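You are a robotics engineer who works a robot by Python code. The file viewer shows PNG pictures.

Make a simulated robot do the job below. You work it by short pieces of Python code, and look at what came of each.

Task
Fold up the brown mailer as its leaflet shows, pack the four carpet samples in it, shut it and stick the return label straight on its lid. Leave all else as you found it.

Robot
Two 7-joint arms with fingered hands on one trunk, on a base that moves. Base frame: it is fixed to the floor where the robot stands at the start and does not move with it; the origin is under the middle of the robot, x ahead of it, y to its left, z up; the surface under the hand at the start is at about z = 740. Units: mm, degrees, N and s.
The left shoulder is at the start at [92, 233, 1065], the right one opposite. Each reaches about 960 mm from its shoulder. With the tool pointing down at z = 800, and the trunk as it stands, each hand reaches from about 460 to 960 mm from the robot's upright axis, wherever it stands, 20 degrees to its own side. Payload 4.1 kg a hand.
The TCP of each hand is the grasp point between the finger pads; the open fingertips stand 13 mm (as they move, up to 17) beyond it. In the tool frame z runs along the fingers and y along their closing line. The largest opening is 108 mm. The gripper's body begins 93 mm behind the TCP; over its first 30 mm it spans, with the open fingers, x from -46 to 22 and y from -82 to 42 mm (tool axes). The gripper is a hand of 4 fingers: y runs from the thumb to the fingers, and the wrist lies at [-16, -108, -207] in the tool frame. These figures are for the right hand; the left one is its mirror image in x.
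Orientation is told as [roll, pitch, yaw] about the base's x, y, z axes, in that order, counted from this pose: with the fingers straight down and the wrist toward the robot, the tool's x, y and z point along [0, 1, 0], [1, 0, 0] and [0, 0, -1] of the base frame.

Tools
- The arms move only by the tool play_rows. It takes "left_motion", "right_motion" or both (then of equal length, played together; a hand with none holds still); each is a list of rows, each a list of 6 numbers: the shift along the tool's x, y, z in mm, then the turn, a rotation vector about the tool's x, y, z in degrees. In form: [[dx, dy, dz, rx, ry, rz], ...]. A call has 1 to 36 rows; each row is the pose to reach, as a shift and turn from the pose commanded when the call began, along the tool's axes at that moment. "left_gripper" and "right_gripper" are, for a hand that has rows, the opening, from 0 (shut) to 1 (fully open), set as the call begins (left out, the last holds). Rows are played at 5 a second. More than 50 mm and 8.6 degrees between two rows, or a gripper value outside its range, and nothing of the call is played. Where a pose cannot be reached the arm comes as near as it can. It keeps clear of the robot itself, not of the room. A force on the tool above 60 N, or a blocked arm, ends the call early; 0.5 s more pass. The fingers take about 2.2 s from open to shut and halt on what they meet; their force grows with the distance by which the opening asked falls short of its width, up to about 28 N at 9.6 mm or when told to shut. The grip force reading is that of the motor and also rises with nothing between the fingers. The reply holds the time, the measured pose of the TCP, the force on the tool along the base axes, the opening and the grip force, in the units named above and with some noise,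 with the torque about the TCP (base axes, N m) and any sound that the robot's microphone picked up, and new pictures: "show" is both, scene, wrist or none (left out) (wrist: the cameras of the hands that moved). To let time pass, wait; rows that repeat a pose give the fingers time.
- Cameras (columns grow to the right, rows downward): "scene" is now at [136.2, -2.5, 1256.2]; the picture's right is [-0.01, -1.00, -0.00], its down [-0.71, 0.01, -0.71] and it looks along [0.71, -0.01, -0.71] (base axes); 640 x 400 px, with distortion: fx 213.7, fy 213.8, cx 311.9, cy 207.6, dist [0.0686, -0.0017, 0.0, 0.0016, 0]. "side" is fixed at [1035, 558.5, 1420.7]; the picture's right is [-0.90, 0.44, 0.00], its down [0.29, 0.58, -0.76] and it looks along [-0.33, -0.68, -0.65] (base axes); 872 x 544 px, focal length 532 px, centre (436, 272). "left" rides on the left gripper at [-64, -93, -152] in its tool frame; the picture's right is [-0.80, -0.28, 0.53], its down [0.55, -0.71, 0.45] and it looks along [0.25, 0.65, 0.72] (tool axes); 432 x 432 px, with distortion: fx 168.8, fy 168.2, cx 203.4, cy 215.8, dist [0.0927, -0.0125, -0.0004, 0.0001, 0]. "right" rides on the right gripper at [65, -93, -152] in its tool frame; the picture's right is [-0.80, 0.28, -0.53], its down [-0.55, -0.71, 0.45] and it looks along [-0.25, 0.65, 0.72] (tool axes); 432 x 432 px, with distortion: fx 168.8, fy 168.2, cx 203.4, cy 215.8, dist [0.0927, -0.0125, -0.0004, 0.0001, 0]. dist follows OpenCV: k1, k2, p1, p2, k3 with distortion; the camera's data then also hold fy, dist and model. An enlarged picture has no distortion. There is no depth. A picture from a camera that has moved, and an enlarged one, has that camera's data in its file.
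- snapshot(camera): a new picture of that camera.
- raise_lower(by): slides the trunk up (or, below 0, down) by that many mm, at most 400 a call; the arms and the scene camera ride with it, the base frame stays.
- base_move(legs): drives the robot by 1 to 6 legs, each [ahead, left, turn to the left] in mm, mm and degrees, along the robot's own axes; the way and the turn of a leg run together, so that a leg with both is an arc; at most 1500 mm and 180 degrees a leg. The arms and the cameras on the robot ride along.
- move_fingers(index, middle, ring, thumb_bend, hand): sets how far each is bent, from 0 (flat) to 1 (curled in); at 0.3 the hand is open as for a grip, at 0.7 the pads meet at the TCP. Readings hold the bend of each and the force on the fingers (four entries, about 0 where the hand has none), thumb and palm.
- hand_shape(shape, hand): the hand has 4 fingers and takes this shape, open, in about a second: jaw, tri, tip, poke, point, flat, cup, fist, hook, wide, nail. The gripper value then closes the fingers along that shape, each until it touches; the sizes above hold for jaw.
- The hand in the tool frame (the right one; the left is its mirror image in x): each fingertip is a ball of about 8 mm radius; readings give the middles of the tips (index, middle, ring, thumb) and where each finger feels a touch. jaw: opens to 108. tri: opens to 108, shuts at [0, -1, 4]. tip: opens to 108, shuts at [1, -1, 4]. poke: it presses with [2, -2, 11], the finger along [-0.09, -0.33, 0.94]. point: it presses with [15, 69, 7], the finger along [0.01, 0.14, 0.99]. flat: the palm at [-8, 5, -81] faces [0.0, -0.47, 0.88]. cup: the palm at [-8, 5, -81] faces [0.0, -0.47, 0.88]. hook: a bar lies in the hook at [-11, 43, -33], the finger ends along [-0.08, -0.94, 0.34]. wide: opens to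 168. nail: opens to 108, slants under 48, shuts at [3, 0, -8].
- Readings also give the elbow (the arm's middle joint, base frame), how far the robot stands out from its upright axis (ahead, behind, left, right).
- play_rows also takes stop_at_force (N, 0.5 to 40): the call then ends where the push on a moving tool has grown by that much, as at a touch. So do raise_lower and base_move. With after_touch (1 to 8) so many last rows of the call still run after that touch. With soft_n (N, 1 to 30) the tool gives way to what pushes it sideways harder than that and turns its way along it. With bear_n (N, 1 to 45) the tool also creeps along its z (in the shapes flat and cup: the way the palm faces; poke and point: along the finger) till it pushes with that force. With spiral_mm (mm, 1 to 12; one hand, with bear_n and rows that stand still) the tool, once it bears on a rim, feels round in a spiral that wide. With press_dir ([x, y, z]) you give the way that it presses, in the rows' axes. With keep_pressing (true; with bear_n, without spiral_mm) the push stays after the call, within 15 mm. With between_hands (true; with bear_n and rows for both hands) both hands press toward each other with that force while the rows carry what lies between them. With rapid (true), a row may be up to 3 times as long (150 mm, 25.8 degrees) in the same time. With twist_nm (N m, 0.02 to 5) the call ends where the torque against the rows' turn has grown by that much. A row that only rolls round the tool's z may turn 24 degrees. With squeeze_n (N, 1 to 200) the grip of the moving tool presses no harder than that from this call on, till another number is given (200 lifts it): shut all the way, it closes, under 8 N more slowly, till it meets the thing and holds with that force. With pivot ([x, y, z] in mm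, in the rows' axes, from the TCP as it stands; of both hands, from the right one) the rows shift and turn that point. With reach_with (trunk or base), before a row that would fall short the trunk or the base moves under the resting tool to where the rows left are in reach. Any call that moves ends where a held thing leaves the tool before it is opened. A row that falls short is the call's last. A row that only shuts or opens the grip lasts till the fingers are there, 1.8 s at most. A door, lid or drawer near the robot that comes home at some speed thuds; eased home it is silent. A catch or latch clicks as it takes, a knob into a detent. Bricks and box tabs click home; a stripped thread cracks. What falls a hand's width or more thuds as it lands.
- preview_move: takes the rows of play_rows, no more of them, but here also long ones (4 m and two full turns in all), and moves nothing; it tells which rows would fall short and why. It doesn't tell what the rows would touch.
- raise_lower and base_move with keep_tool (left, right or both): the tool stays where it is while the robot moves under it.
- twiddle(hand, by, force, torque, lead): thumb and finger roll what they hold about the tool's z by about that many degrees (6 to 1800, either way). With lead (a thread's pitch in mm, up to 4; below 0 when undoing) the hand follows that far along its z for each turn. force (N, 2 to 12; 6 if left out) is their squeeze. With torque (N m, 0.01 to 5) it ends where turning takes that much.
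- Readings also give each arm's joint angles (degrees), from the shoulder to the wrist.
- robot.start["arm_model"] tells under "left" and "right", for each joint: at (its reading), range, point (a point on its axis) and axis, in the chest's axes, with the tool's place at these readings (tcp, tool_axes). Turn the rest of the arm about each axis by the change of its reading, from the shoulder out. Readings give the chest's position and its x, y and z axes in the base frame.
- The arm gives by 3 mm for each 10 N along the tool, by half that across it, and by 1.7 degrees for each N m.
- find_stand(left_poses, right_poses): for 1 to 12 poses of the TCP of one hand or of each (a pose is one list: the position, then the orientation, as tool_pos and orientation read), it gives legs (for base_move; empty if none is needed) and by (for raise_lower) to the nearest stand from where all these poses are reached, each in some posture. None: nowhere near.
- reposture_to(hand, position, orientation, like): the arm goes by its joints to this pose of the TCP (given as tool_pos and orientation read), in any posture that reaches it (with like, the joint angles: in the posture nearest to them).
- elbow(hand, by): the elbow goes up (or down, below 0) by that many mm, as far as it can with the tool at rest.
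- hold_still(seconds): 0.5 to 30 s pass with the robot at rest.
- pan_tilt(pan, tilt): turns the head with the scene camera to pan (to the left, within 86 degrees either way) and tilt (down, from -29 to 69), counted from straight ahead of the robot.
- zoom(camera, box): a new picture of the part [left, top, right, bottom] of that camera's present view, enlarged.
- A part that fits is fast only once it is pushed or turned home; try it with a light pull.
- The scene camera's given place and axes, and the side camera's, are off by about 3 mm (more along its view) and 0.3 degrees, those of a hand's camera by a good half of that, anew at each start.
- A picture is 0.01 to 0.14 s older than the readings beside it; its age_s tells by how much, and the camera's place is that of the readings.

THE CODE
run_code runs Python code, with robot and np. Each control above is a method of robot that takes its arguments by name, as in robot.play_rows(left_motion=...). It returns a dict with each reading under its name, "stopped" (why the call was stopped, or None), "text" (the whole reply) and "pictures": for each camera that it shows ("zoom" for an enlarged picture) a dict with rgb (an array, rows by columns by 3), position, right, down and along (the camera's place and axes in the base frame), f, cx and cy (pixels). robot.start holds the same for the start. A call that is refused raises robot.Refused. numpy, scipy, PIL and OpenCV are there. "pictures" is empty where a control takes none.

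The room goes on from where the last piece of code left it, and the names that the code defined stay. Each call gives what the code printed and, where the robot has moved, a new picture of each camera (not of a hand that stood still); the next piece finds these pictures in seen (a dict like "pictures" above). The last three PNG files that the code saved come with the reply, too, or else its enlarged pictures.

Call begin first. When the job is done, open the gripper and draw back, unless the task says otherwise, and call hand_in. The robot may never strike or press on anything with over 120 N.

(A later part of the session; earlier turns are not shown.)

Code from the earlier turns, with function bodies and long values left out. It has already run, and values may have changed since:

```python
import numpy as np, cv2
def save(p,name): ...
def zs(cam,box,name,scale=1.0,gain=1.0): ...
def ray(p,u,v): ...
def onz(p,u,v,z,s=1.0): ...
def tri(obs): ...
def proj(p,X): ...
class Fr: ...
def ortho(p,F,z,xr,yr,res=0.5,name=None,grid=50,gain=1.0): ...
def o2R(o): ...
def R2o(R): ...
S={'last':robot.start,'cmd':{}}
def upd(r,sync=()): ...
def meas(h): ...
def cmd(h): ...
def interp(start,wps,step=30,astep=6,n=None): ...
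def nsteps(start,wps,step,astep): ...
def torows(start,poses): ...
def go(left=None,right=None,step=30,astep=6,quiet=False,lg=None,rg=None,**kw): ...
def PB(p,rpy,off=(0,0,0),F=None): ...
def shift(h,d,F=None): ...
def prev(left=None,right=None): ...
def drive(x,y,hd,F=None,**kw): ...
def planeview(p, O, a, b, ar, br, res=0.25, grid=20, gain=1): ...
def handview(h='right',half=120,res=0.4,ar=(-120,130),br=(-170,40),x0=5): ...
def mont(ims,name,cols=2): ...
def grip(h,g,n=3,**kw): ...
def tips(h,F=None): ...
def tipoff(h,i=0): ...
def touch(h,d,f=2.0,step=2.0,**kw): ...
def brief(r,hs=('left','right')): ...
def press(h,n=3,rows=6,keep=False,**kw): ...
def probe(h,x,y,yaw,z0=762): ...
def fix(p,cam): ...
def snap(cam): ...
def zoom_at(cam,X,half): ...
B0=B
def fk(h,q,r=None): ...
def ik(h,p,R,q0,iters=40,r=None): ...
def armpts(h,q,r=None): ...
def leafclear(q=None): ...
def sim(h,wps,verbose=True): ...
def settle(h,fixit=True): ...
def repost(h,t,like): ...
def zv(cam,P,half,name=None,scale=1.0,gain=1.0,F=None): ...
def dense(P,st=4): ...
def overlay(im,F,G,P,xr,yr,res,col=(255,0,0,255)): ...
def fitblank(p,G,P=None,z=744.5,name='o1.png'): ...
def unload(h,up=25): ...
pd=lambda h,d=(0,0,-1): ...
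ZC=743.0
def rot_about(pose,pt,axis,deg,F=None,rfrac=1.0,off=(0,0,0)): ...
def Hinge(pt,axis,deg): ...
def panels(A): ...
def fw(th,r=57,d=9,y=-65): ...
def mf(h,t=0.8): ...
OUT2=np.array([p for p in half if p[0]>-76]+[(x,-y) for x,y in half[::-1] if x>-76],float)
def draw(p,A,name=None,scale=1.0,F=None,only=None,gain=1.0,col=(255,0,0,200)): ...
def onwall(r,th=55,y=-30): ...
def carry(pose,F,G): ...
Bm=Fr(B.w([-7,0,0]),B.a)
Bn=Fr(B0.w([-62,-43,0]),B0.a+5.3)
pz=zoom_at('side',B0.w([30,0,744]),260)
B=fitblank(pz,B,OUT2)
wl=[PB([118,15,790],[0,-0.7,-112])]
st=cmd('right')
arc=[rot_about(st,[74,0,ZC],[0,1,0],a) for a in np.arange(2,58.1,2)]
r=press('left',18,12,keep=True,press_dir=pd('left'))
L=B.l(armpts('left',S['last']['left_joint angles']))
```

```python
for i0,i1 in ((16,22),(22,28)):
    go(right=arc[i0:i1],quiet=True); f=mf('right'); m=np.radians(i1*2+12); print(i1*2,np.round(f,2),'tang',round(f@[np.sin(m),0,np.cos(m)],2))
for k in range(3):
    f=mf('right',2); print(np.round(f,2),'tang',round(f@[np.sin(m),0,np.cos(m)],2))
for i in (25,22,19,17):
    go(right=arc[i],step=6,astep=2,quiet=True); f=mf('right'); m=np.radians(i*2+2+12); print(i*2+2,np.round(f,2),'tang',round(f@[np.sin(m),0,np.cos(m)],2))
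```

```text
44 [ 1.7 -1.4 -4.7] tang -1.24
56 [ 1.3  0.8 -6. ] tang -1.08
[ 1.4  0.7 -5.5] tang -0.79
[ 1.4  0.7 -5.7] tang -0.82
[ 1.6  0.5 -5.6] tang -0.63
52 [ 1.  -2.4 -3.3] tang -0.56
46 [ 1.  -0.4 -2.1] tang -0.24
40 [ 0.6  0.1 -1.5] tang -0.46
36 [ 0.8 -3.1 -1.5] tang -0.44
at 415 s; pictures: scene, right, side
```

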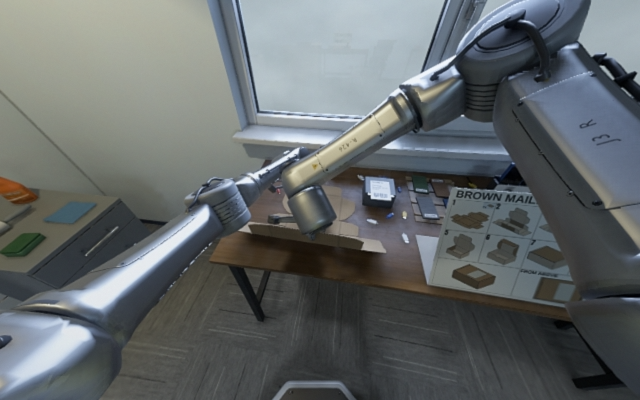

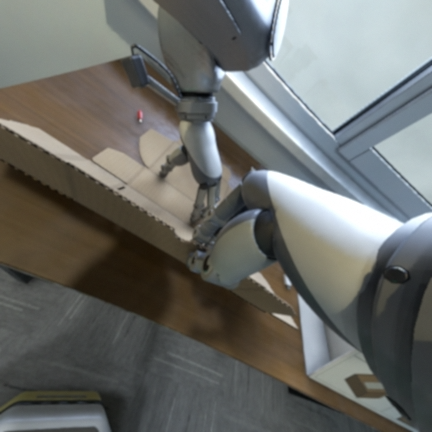

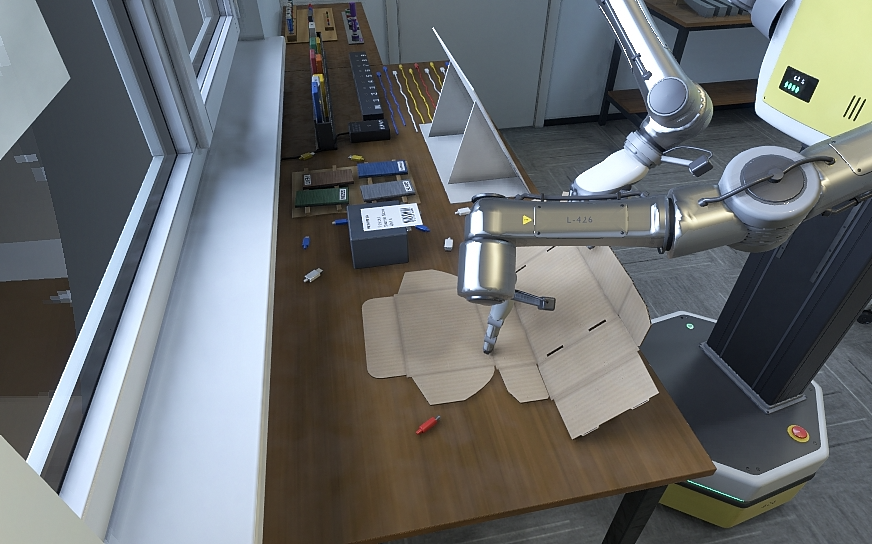

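```python
unload('left',60)
wl=[shift('left',[0,40,80]),PB([20,260,950],[0,0,-70])]; sim('left',wl); go(left=wl)
r=go(right=arc[:17][::-1]+[st],step=8,astep=2)
pz=zoom_at('side',B.w([50,0,800]),240)
OUT3=np.array([(-75,-108),(-75,-177),(-71,-177),(-68,-249),(68,-249),(71,-177),(75,-177),(75,-108),(75,-177),(71,-177),(68,-249),(-68,-249)],float)
draw(pz,{'f':55,'b':30},'a.png',1.4)
```

```text
sim left q [ 56  64 -45  98 106 -71 -41] err 0.3 0.0 leaf 999
left B [ 18.2 260.7 950.5] rpyB [ -0.   -0.3 -70.1] F [ 0.3 -0.2 -0.2] w 104.0 ff [0.0, 0.0, 0.0, 0.0, 0.1, 0.1] q [ 57  66 -46  99 107 -69 -41]
right B [-101.8  -27.3  780.2] rpyB [  0.2 -35.    0.1] F [0.4 0.1 2.1] w 0.8 ff [8.5, 2.1, 1.7, 0.0, 11.4, 0.0] q [  91   -3 -121  109 -146  115  -23]
at 427 s; pictures: scene, right, left, side, a.png
```

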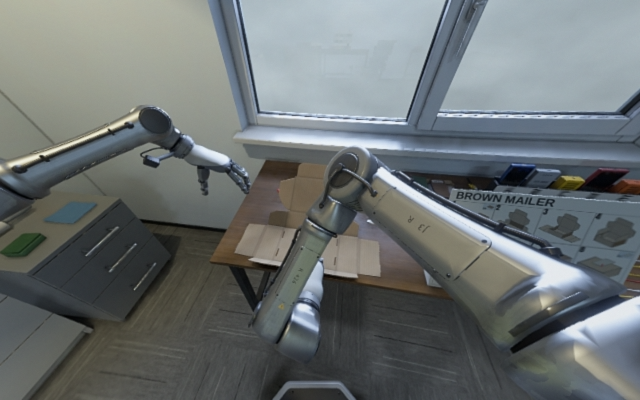

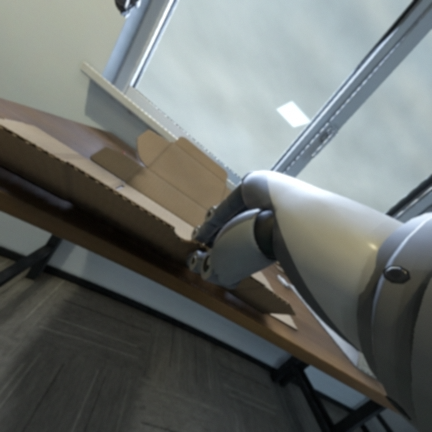

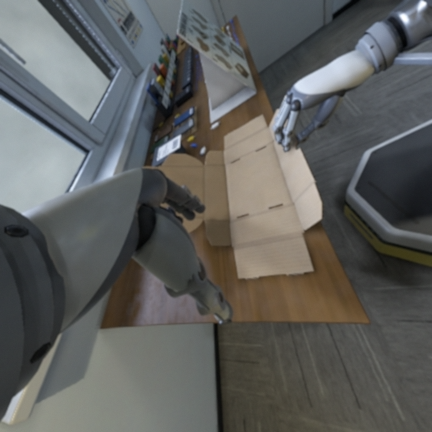

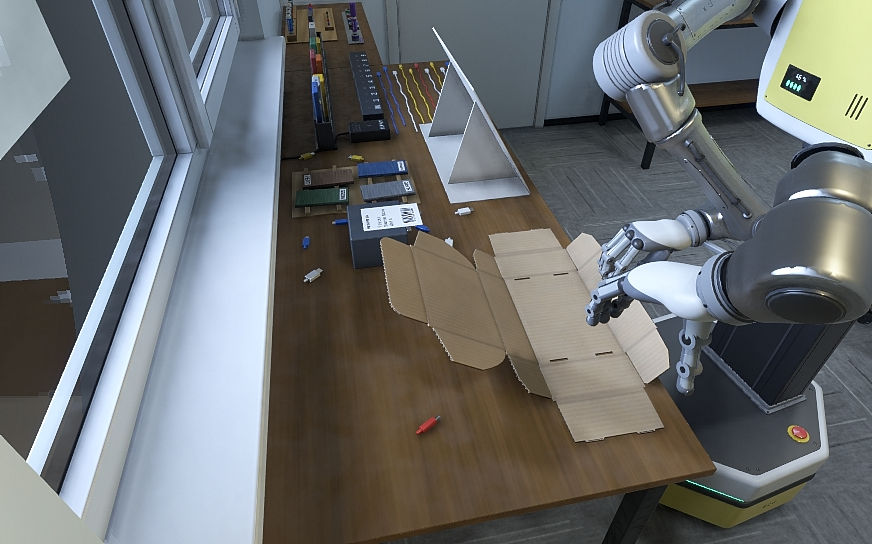

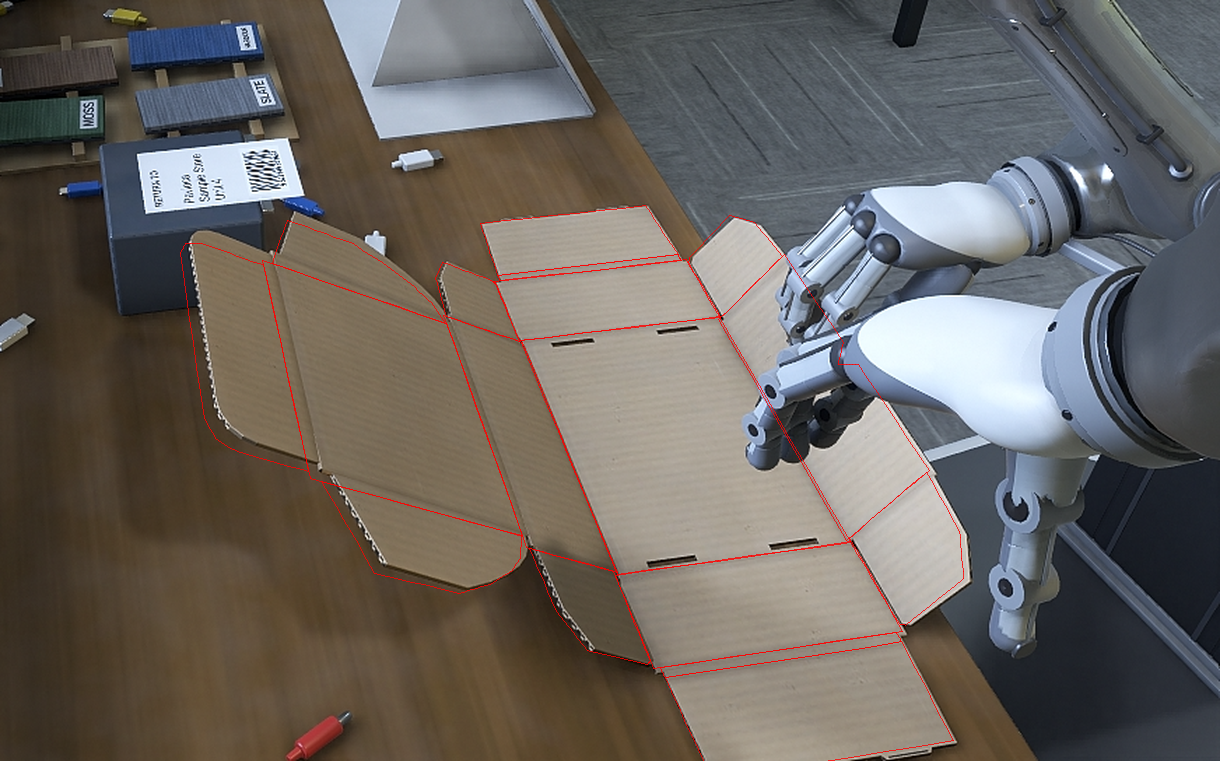

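```python
grip('left',0.82,6)
wl=[PB([0,205,830],[0,-1,0])]; sim('left',wl); go(left=wl,quiet=True); settle('left'); go(left=PB([0,205,758],[0,-1,0]),quiet=True)
r=press('left',18,12,keep=True,press_dir=pd('left')); brief(r,['left']); print(tips('left'))
grip('right',0.35,8); upd(robot.hold_still(seconds=0.5),('right',))
go(right=PB(onwall(120,52),[0,-30,0]),step=12,quiet=True); grip('right',1,6)
fo=np.array([-10,61.5,3.5])
def lidpt(psi,y=0,depth=30,gap=9):
    m=np.radians(min(psi,90)); v=np.array([272*np.cos(m)+gap,272*np.sin(m)-depth]); a=np.radians(max(psi-90,0))
    v=np.array([v[0]*np.cos(a)-v[1]*np.sin(a),v[0]*np.sin(a)+v[1]*np.cos(a)]); return [74+v[0],y,ZC+v[1]]
wr=[PB([-20,-30,960],[0,0,5],fo),PB([325,0,940],[0,8,5],fo),PB(lidpt(33,gap=24),[0,8,5],fo)]
sim('right',wr); t=prev(right=wr); print(t)
go(right=wr[:2]); pz=zoom_at('side',B.w([150,0,840]),240); draw(pz,{'f':52,'b':33},'a.png',1.4)
```

```text
sim left q [ 36  54 -53 120  28 -70  59] err 0.2 0.1 leaf 999
left B [  4.6 204.9 753.5] rpyB [ 0.  -0.7  0. ] F [ 1.1 -1.9 18.3] w 89.2 ff [0.0, 5.1, 0.0, 0.1, 14.1, 0.1] q [ 32  50 -56 112  22 -62  59]
[[ 56.3 196.6 749.1]
 [ 55.  215.  750.9]
 [ 57.6 232.3 753.9]
 [-48.6 210.4 749.6]]
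sim right q [  88   14  -95   22  -86   54 -145] err 0.5 0.1 leaf 265
every row is in reach
right fingertips at the last pose, as now bent (base frame): [[854.0, -19.0, 862.0], [853.0, -37.0, 862.0], [851.0, -55.0, 867.0], [735.0, -12.0, 882.0]]
right B [263.3   5.7 954.4] rpyB [-0.3  7.6  5.2] F [-0.3  0.  -0.7] w 105.7 ff [0.0, 0.0, 0.0, 0.1, 0.0, 0.1] q [  94   20  -93   31  -88   60 -141]
at 453 s; pictures: scene, right, left, side, a.png
```

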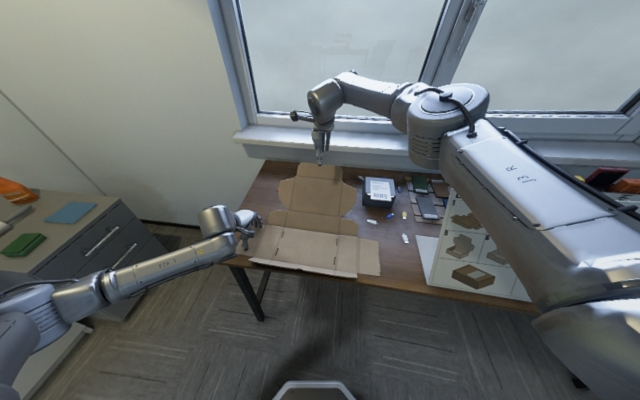

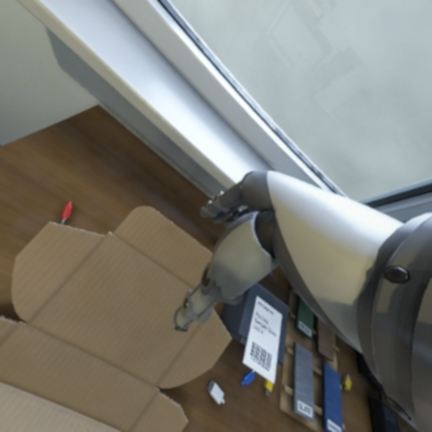

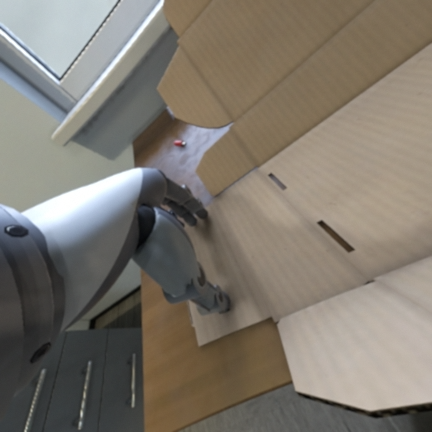

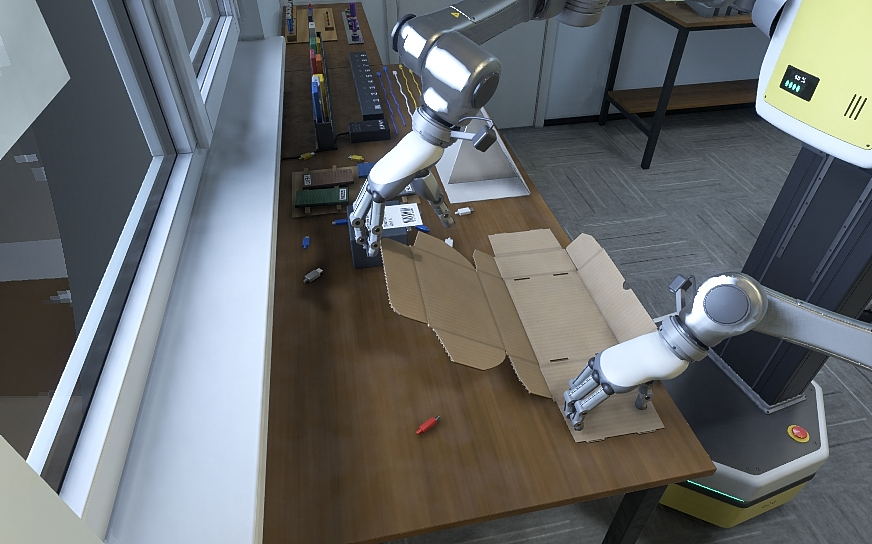

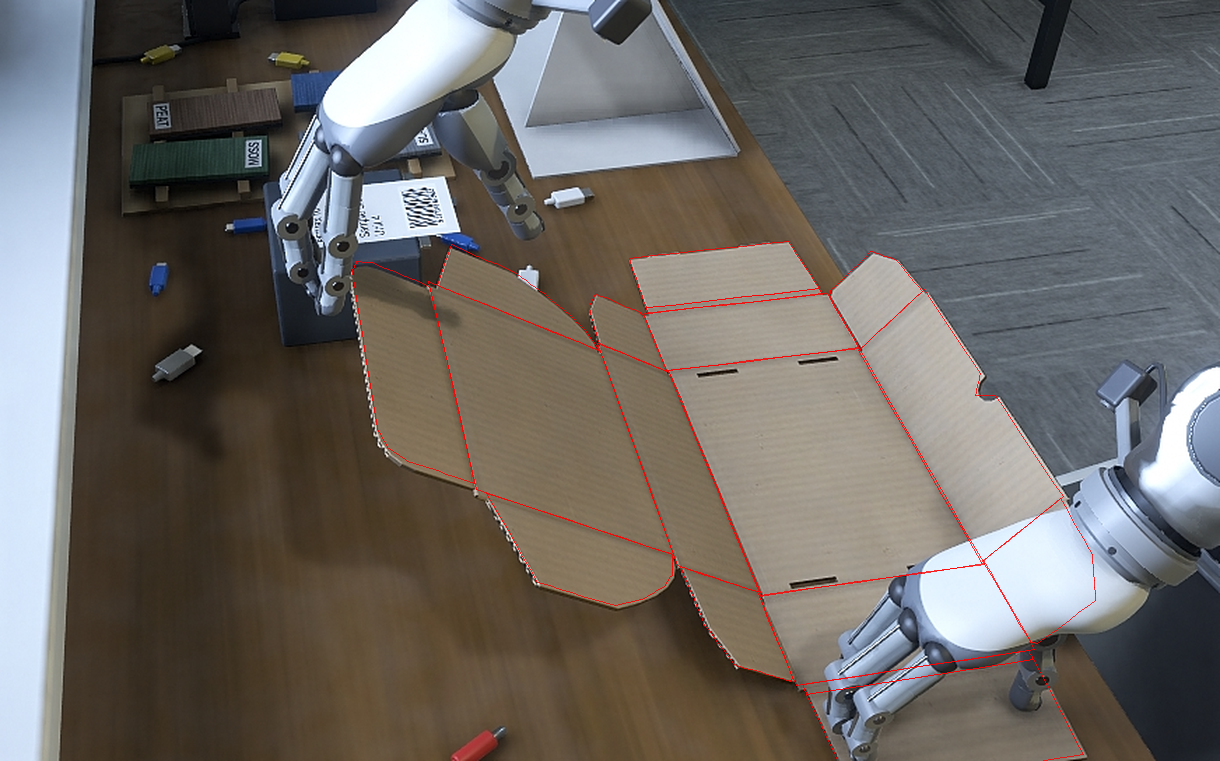

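```python
go(right=wr[2],step=15)
def lidarc(a0,a1,st=3): return [PB(lidpt(a),[0,np.interp(a,[33,90,125],[8,0,0]),5],fo) for a in np.linspace(a0,a1,int(abs(a1-a0)/st)+2)[1:]]
for a0,a1 in ((33,50),(50,70),(70,90)):
    go(right=lidarc(a0,a1),quiet=True); f=mf('right'); print(a1,np.round(f,2),S['last']['right_finger forces'])
pz=zoom_at('side',B.w([50,0,860]),240); draw(pz,{'f':52,'b':79,'lid':14},'a.png',1.4)
```

```text
right B [266.9   7.  876.7] rpyB [-0.3  7.7  5.2] F [0.7 0.8 0. ] w 105.7 ff [0.1, 0.0, 0.0, 0.1, 0.0, 0.1] q [  88   15  -94   24  -89   54 -144]
50 [2.9 0.3 3.2] [3.7, 0.0, 0.0, 0.0, 0.1, 0.0]
!! off right 6.7 0.4
70 [0.6 0.1 0.8] [0.7, 0.1, 0.0, 0.0, 0.0, 0.1]
90 [0.8 0.3 0.1] [0.5, 0.0, 0.0, 0.0, 0.1, 0.0]
at 463 s; pictures: scene, right, side, a.png
```

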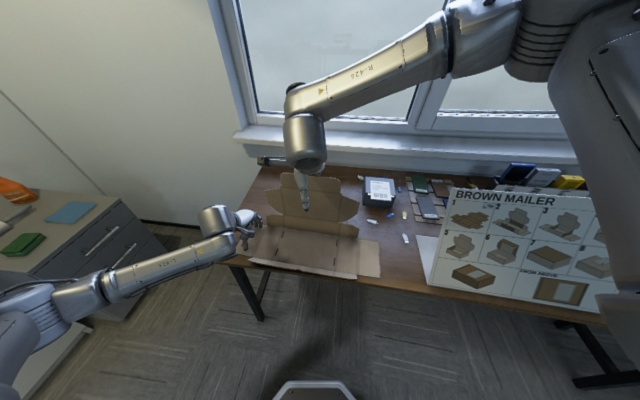

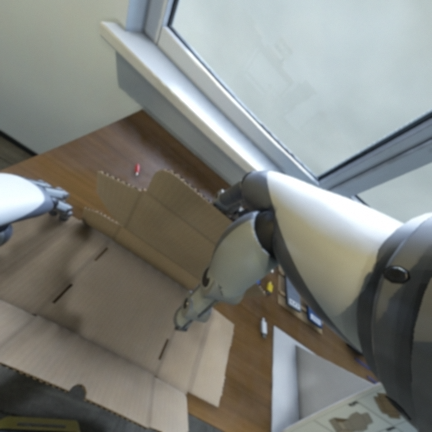

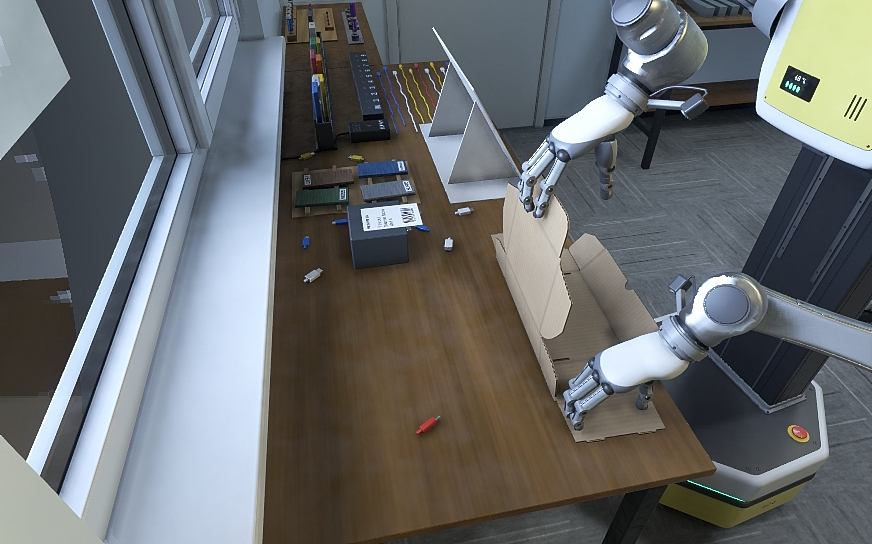

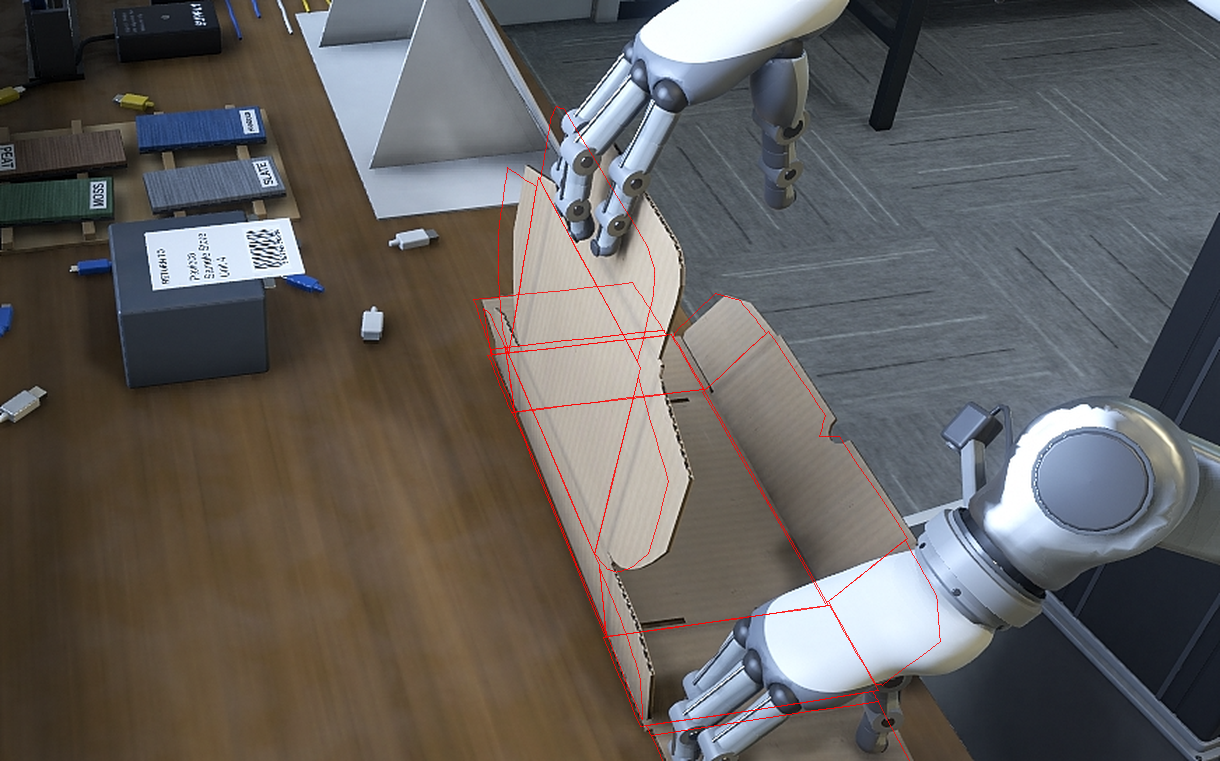

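```python
go(right=lidarc(90,110),quiet=True); f=mf('right',2); print(np.round(f,2),S['last']['right_finger forces'],tips('right')[:3])
pz=zoom_at('side',B.w([20,0,860]),240); draw(pz,{'f':52,'b':105,'lid':10},'a.png',1.4)
go(right=lidarc(110,70),quiet=True); upd(robot.hold_still(seconds=1))
pz=zoom_at('side',B.w([50,0,860]),240); draw(pz,{'f':52,'b':85,'lid':0},'b.png',1.4)
pl=snap('left'); draw(pl,{'f':52,'b':85,'lid':0},'c.png',2)
```

```text
[ 0.6 -0.2  0.1] [0.8, 0.1, 0.0, 0.0, 0.0, 0.0] [[ -8.5  19.6 967. ]
 [  1.7   2.1 968.5]
 [  4.9 -14.7 973.6]]
!! off right 7.2 0.5
at 471 s; pictures: scene, right, side, a.png, b.png, c.png
```

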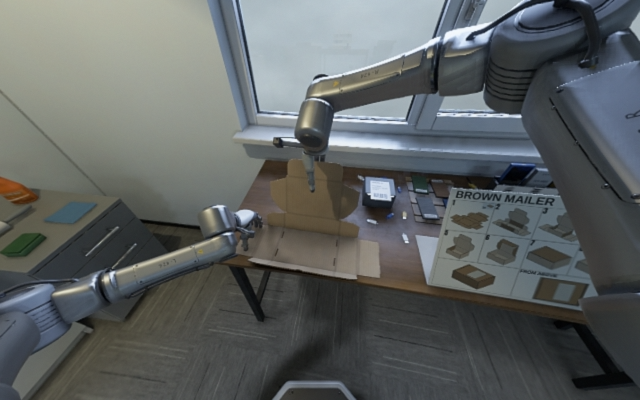

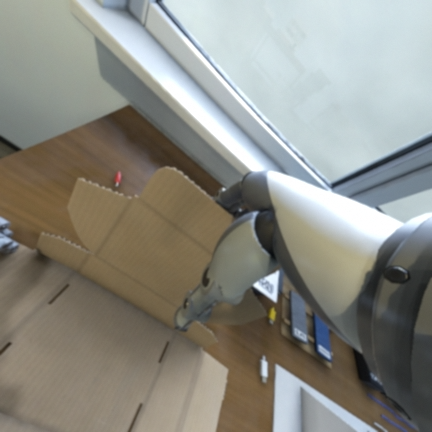

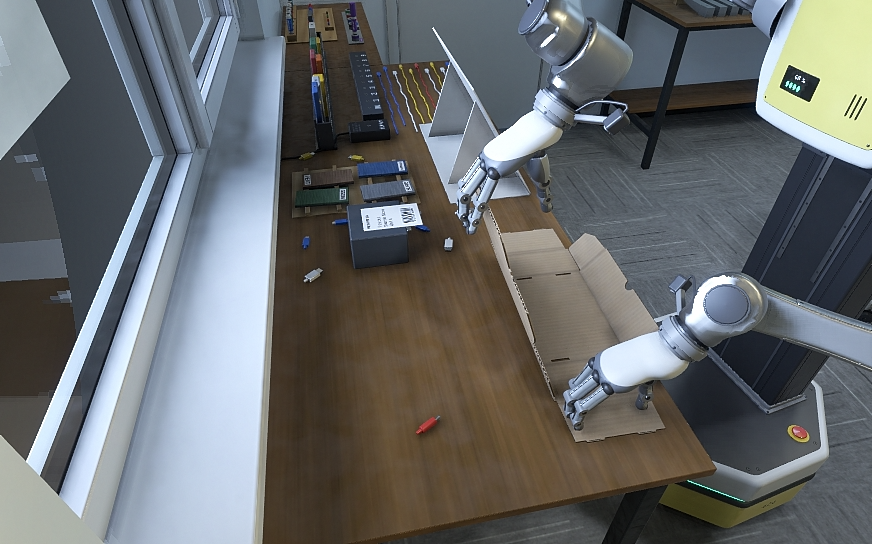

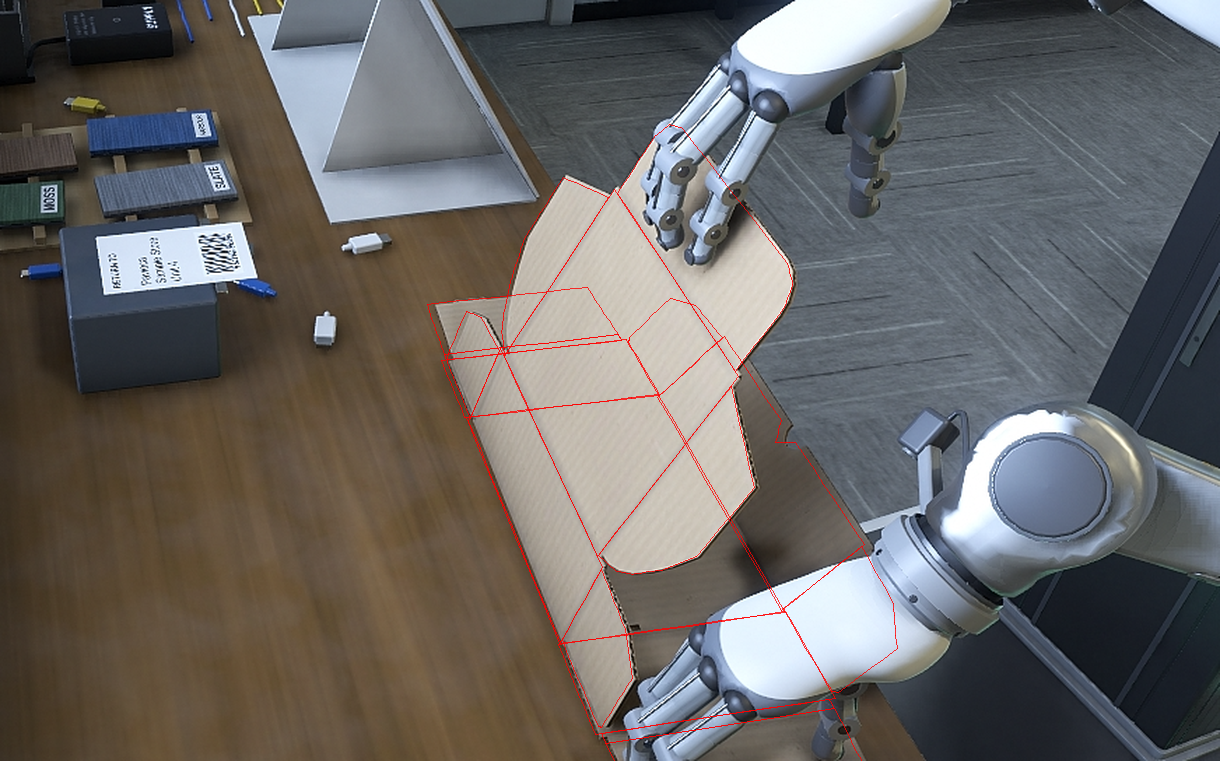

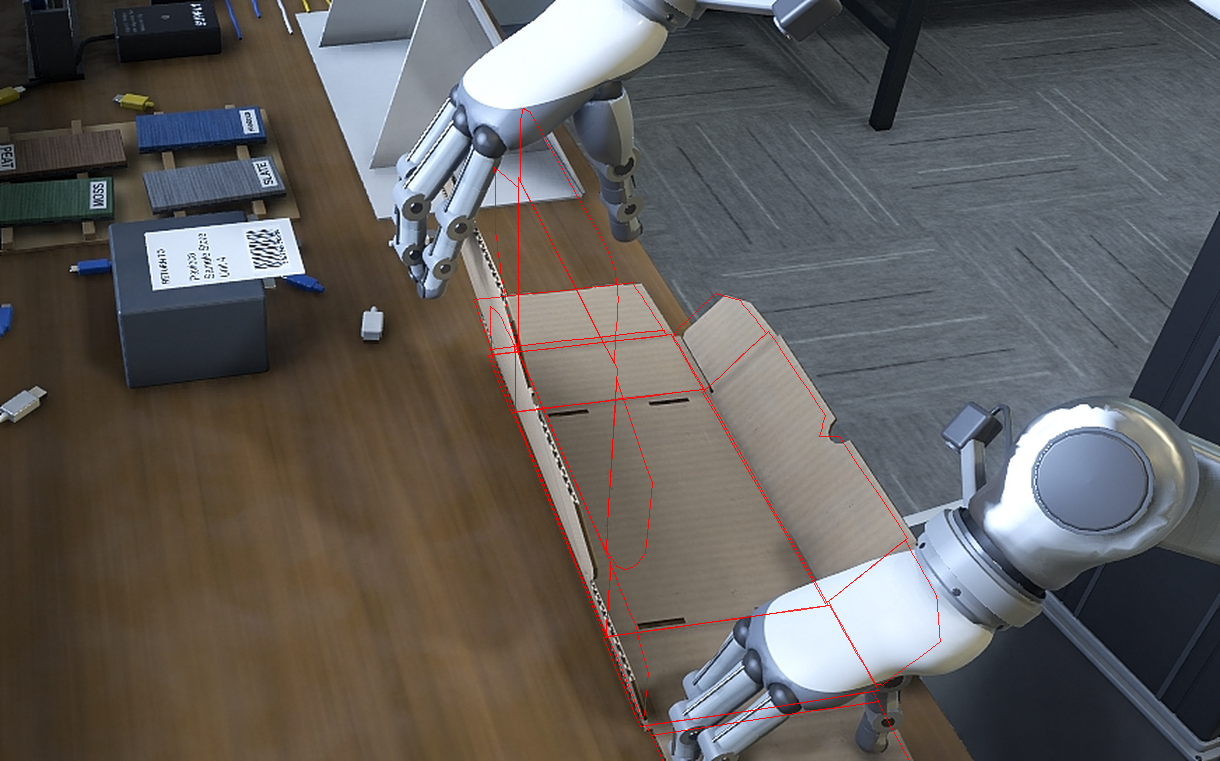

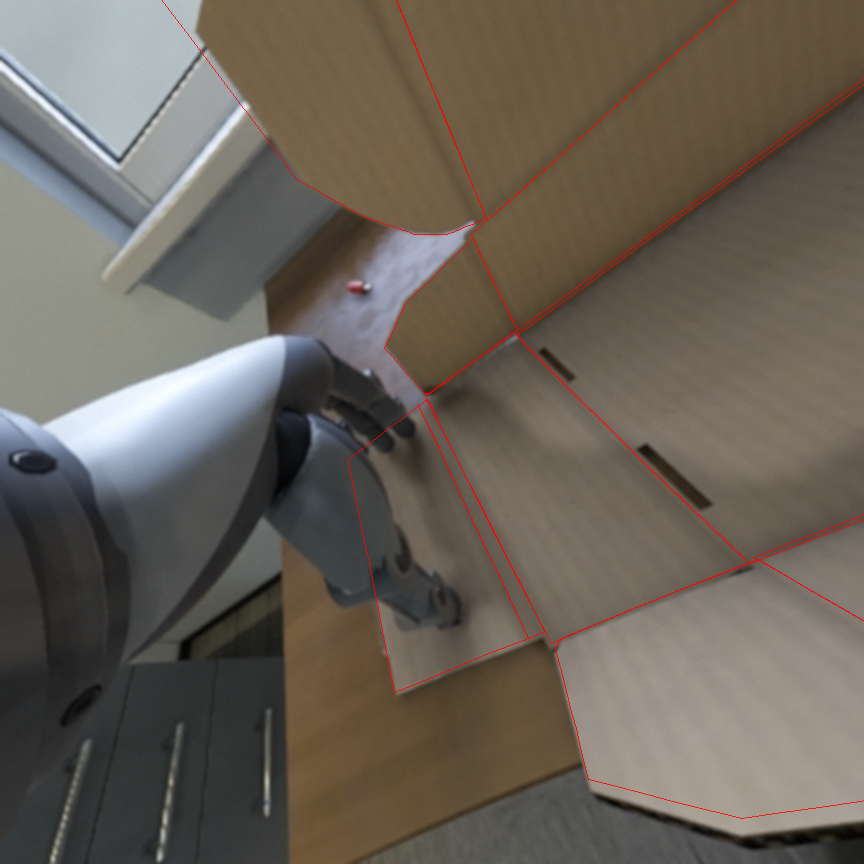

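```python
L=B.l(armpts('left',S['last']['left_joint angles'])); print(L[-2])
for b in (115,125,130):
    P=panels({'b':b,'lid':10}); Q=np.vstack([dense(np.vstack([P[k],P[k][:1]]),5) for k in ('wL','tuck','eBL','lid')]); print(b,np.linalg.norm(Q[:,None]-L[None],axis=2).min(0)[-5:])
settle('right',False)
go(right=lidarc(72,118),quiet=True); f=mf('right'); print(np.round(f,2),S['last']['right_finger forces'])
go(right=lidarc(118,130),quiet=True); f=mf('right',2); print(np.round(f,2),S['last']['right_finger forces'])
pz=zoom_at('side',B.w([0,0,860]),240); draw(pz,{'f':52,'b':125,'lid':10},'a.png',1.4)
go(right=lidarc(130,80),quiet=True); upd(robot.hold_still(seconds=1))
pz=zoom_at('side',B.w([50,0,860]),240); draw(pz,{'f':52,'b':90,'lid':0},'b.png',1.4)
```

```text
[-95.9 139.9 905.5]
115 [130.8 134.4  87.2  68.8  67.9]
125 [115.7 138.1  80.7  46.4  64.1]
130 [113.6 144.1  83.2  43.6  68. ]
[1.1 0.1 0.3] [0.1, 0.3, 0.0, 0.0, 0.0, 0.1]
[0.6 0.1 0.2] [0.5, 0.0, 0.0, 0.0, 0.0, 0.0]
at 485 s; pictures: scene, right, side, a.png, b.png
```

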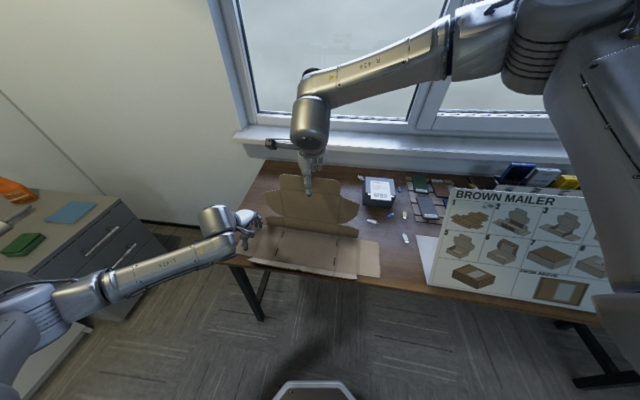

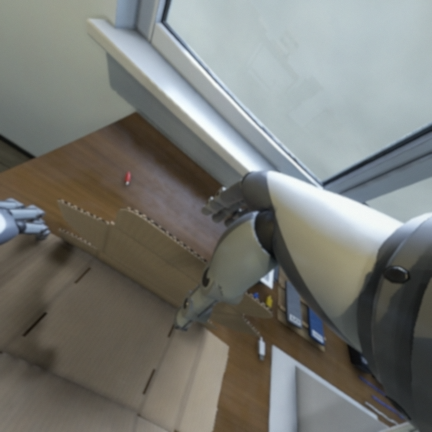

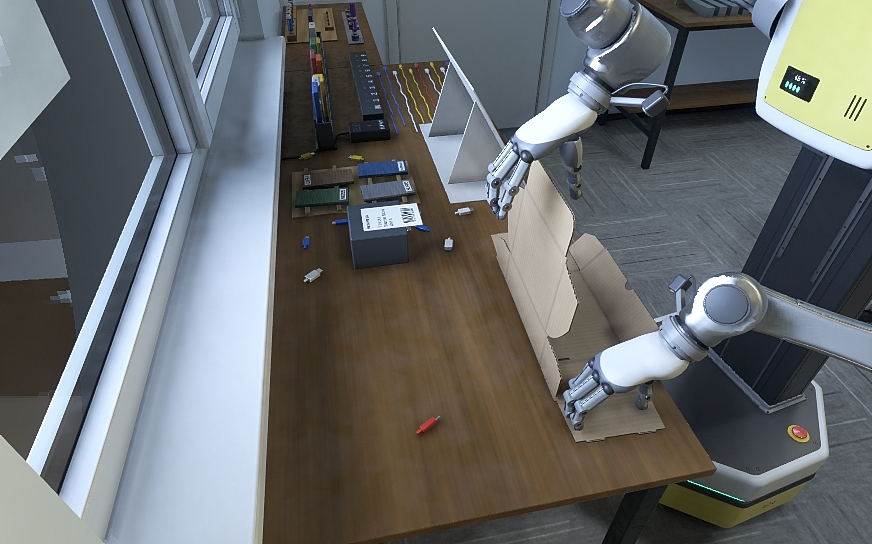

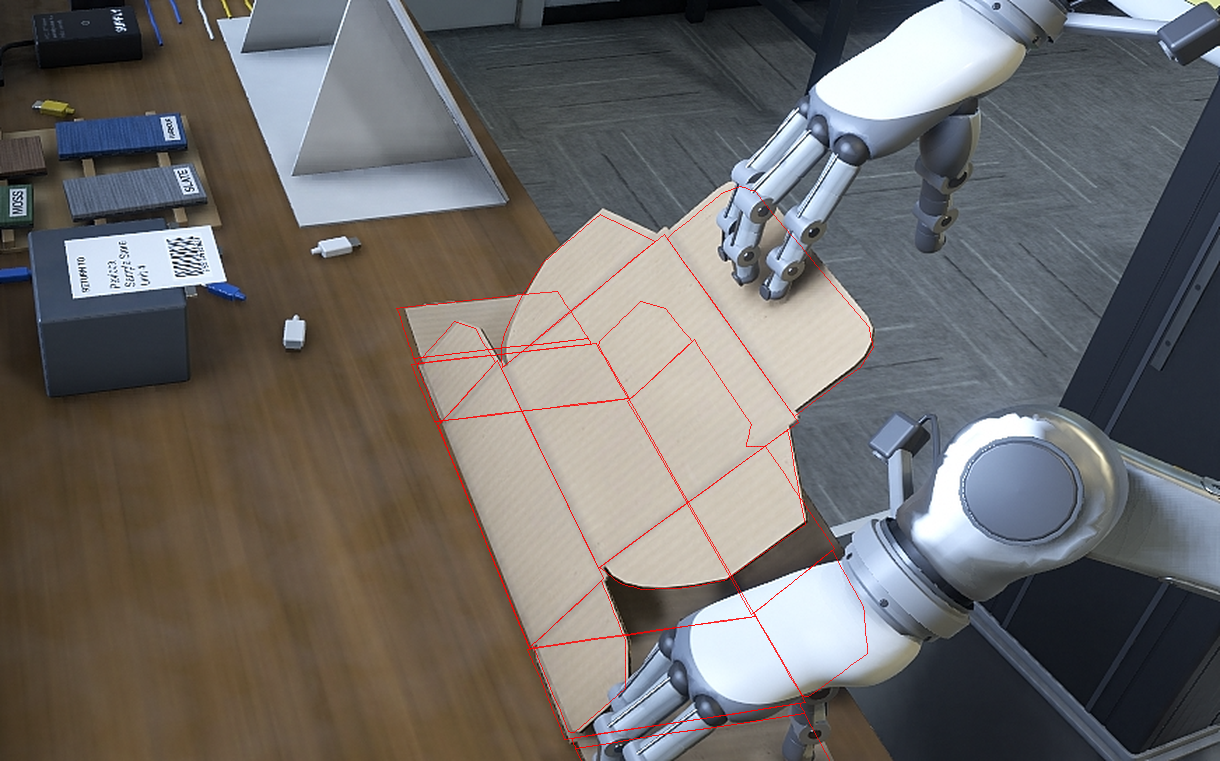

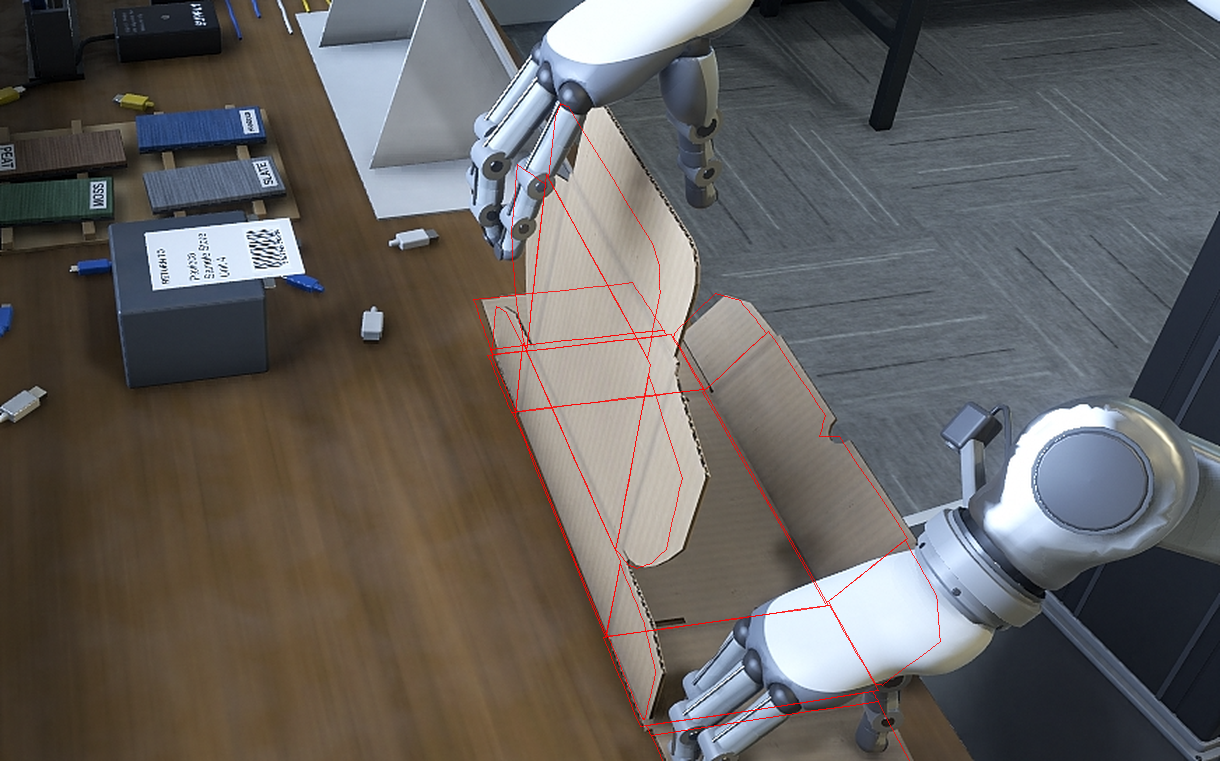

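```python
tho=np.array([-7,-61.4,2.4])
def lidback(psi):
    m=np.radians(psi); return PB([74+235*np.cos(m)-9*np.sin(m),0,ZC+235*np.sin(m)+9*np.cos(m)],[0,0,5],tho)
settle('right',False)
go(right=[lidback(a) for a in np.arange(100,59,-3)],quiet=True); f=mf('right',1); print(np.round(f,2),S['last']['right_finger forces'])
pz=zoom_at('side',B.w([50,0,860]),240); draw(pz,{'f':52,'b':65,'lid':-7},'a.png',1.4)
go(right=[lidback(a) for a in np.arange(64,104,3)],quiet=True); upd(robot.hold_still(seconds=1))
pz=zoom_at('side',B.w([50,0,860]),240); draw(pz,{'f':52,'b':90,'lid':0},'b.png',1.4)
```

```text
[-0.4 -0.2  0.3] [0.1, 0.0, 0.0, 0.0, 0.4, 0.0]
at 494 s; pictures: scene, right, side, a.png, b.png
```

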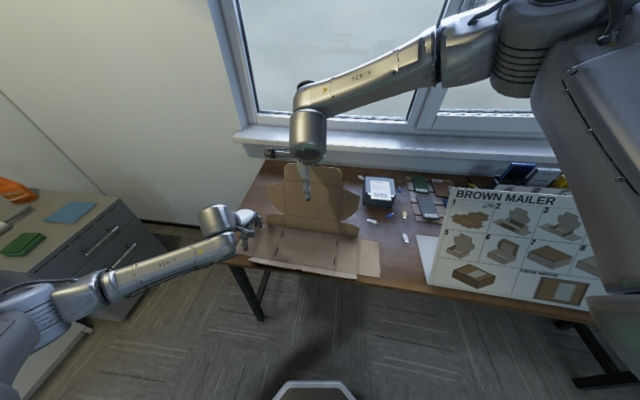

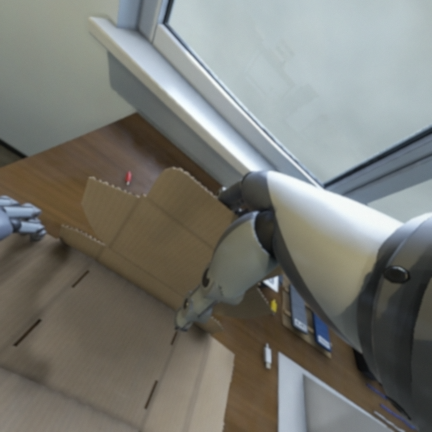

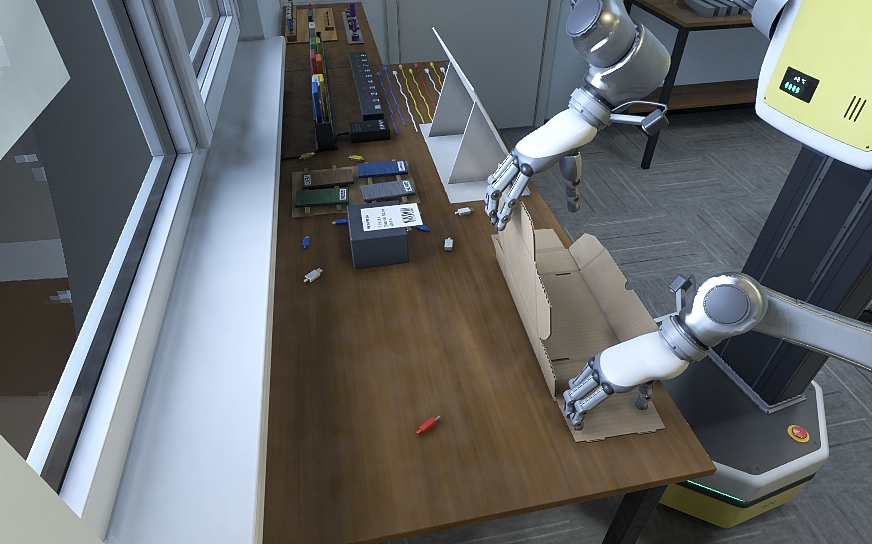

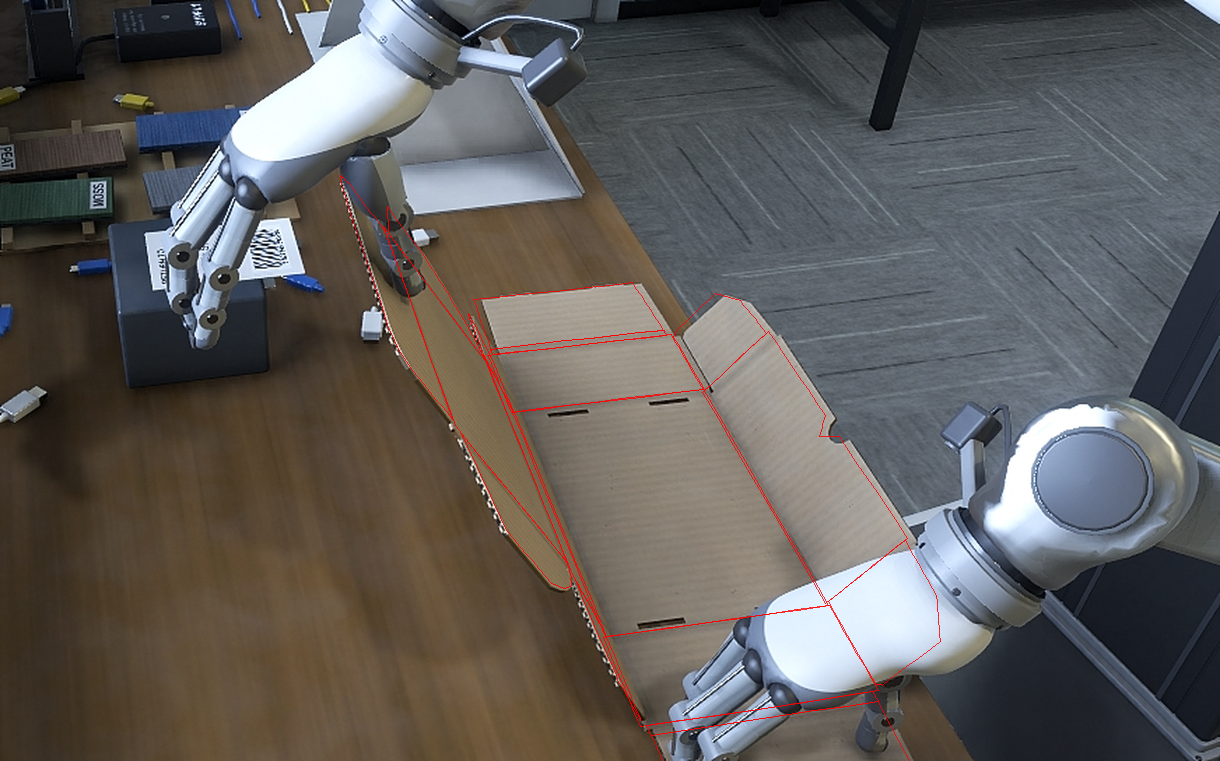

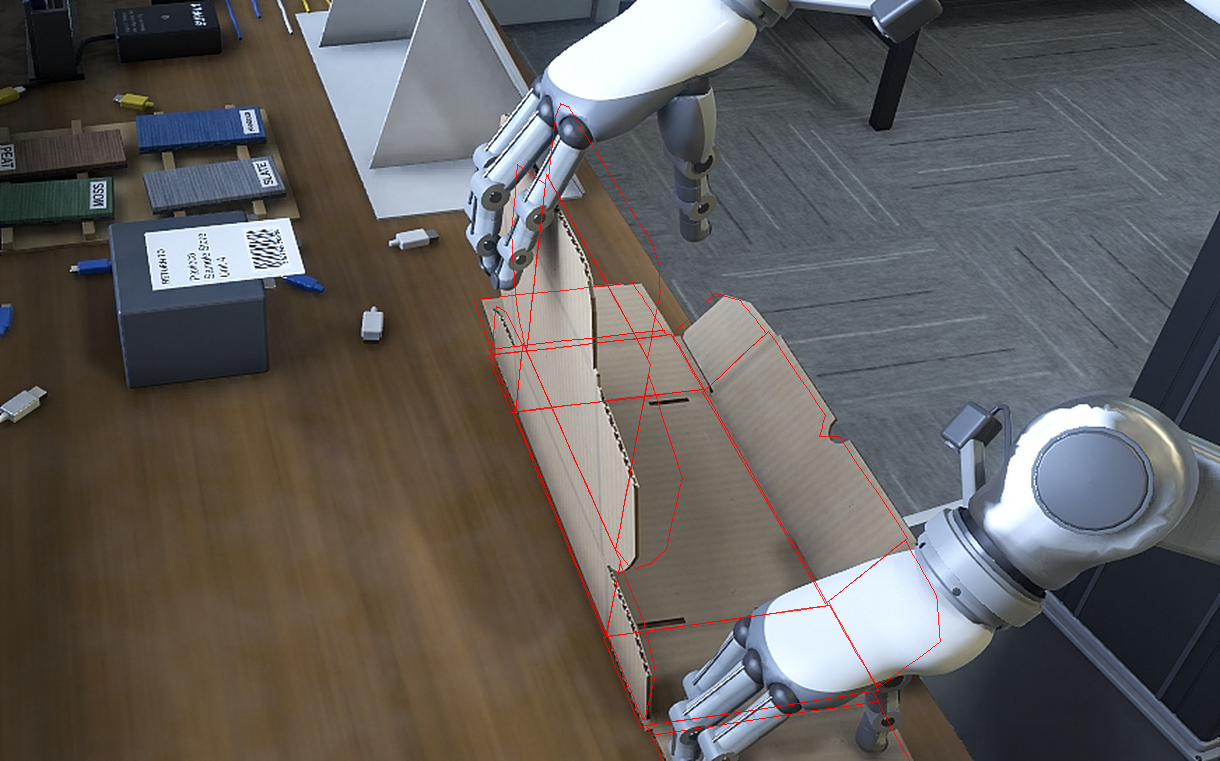

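```python
from scipy.optimize import least_squares
def fitA(A,free,obs,pose=False,F=None):
    F=F or B
    def mk(v):
        a={**A,**dict(zip(free,v))}
        G=Fr(F.w([v[-3],v[-2],0]),F.a+v[-1]) if pose else F
        return a,G
    def res(v):
        a,G=mk(v); P=panels(a)
        return np.concatenate([(proj(p,G.w(P[n][i]))[0]+.5)*s-.5-[u,w] for p,s,n,i,u,w in obs])
    v0=[A.get(k,0) for k in free]+([0,0,0] if pose else [])
    s=least_squares(res,v0); a,G=mk(s.x); print({k:round(a[k],1) for k in free},s.x[-3:] if pose else '',np.round(res(s.x)))
    return a,G
A,_=fitA({'f':52,'b':85},['b','lid'],[(pz,1.4,'eBL',0,612,568),(pz,1.4,'eBL',2,651,676),(pz,1.4,'wL',5,636,484),(pz,1.4,'wL',6,600,375),(pz,1.4,'wL',4,636,556)])
```

```text
{'b': np.float64(85.0), 'lid': np.float64(-4.0)}  [-1. -3. -2. -3.  1.  2. -0.  7.  2. -2.]
at 494 s; pictures: none, as the robot has not moved
```

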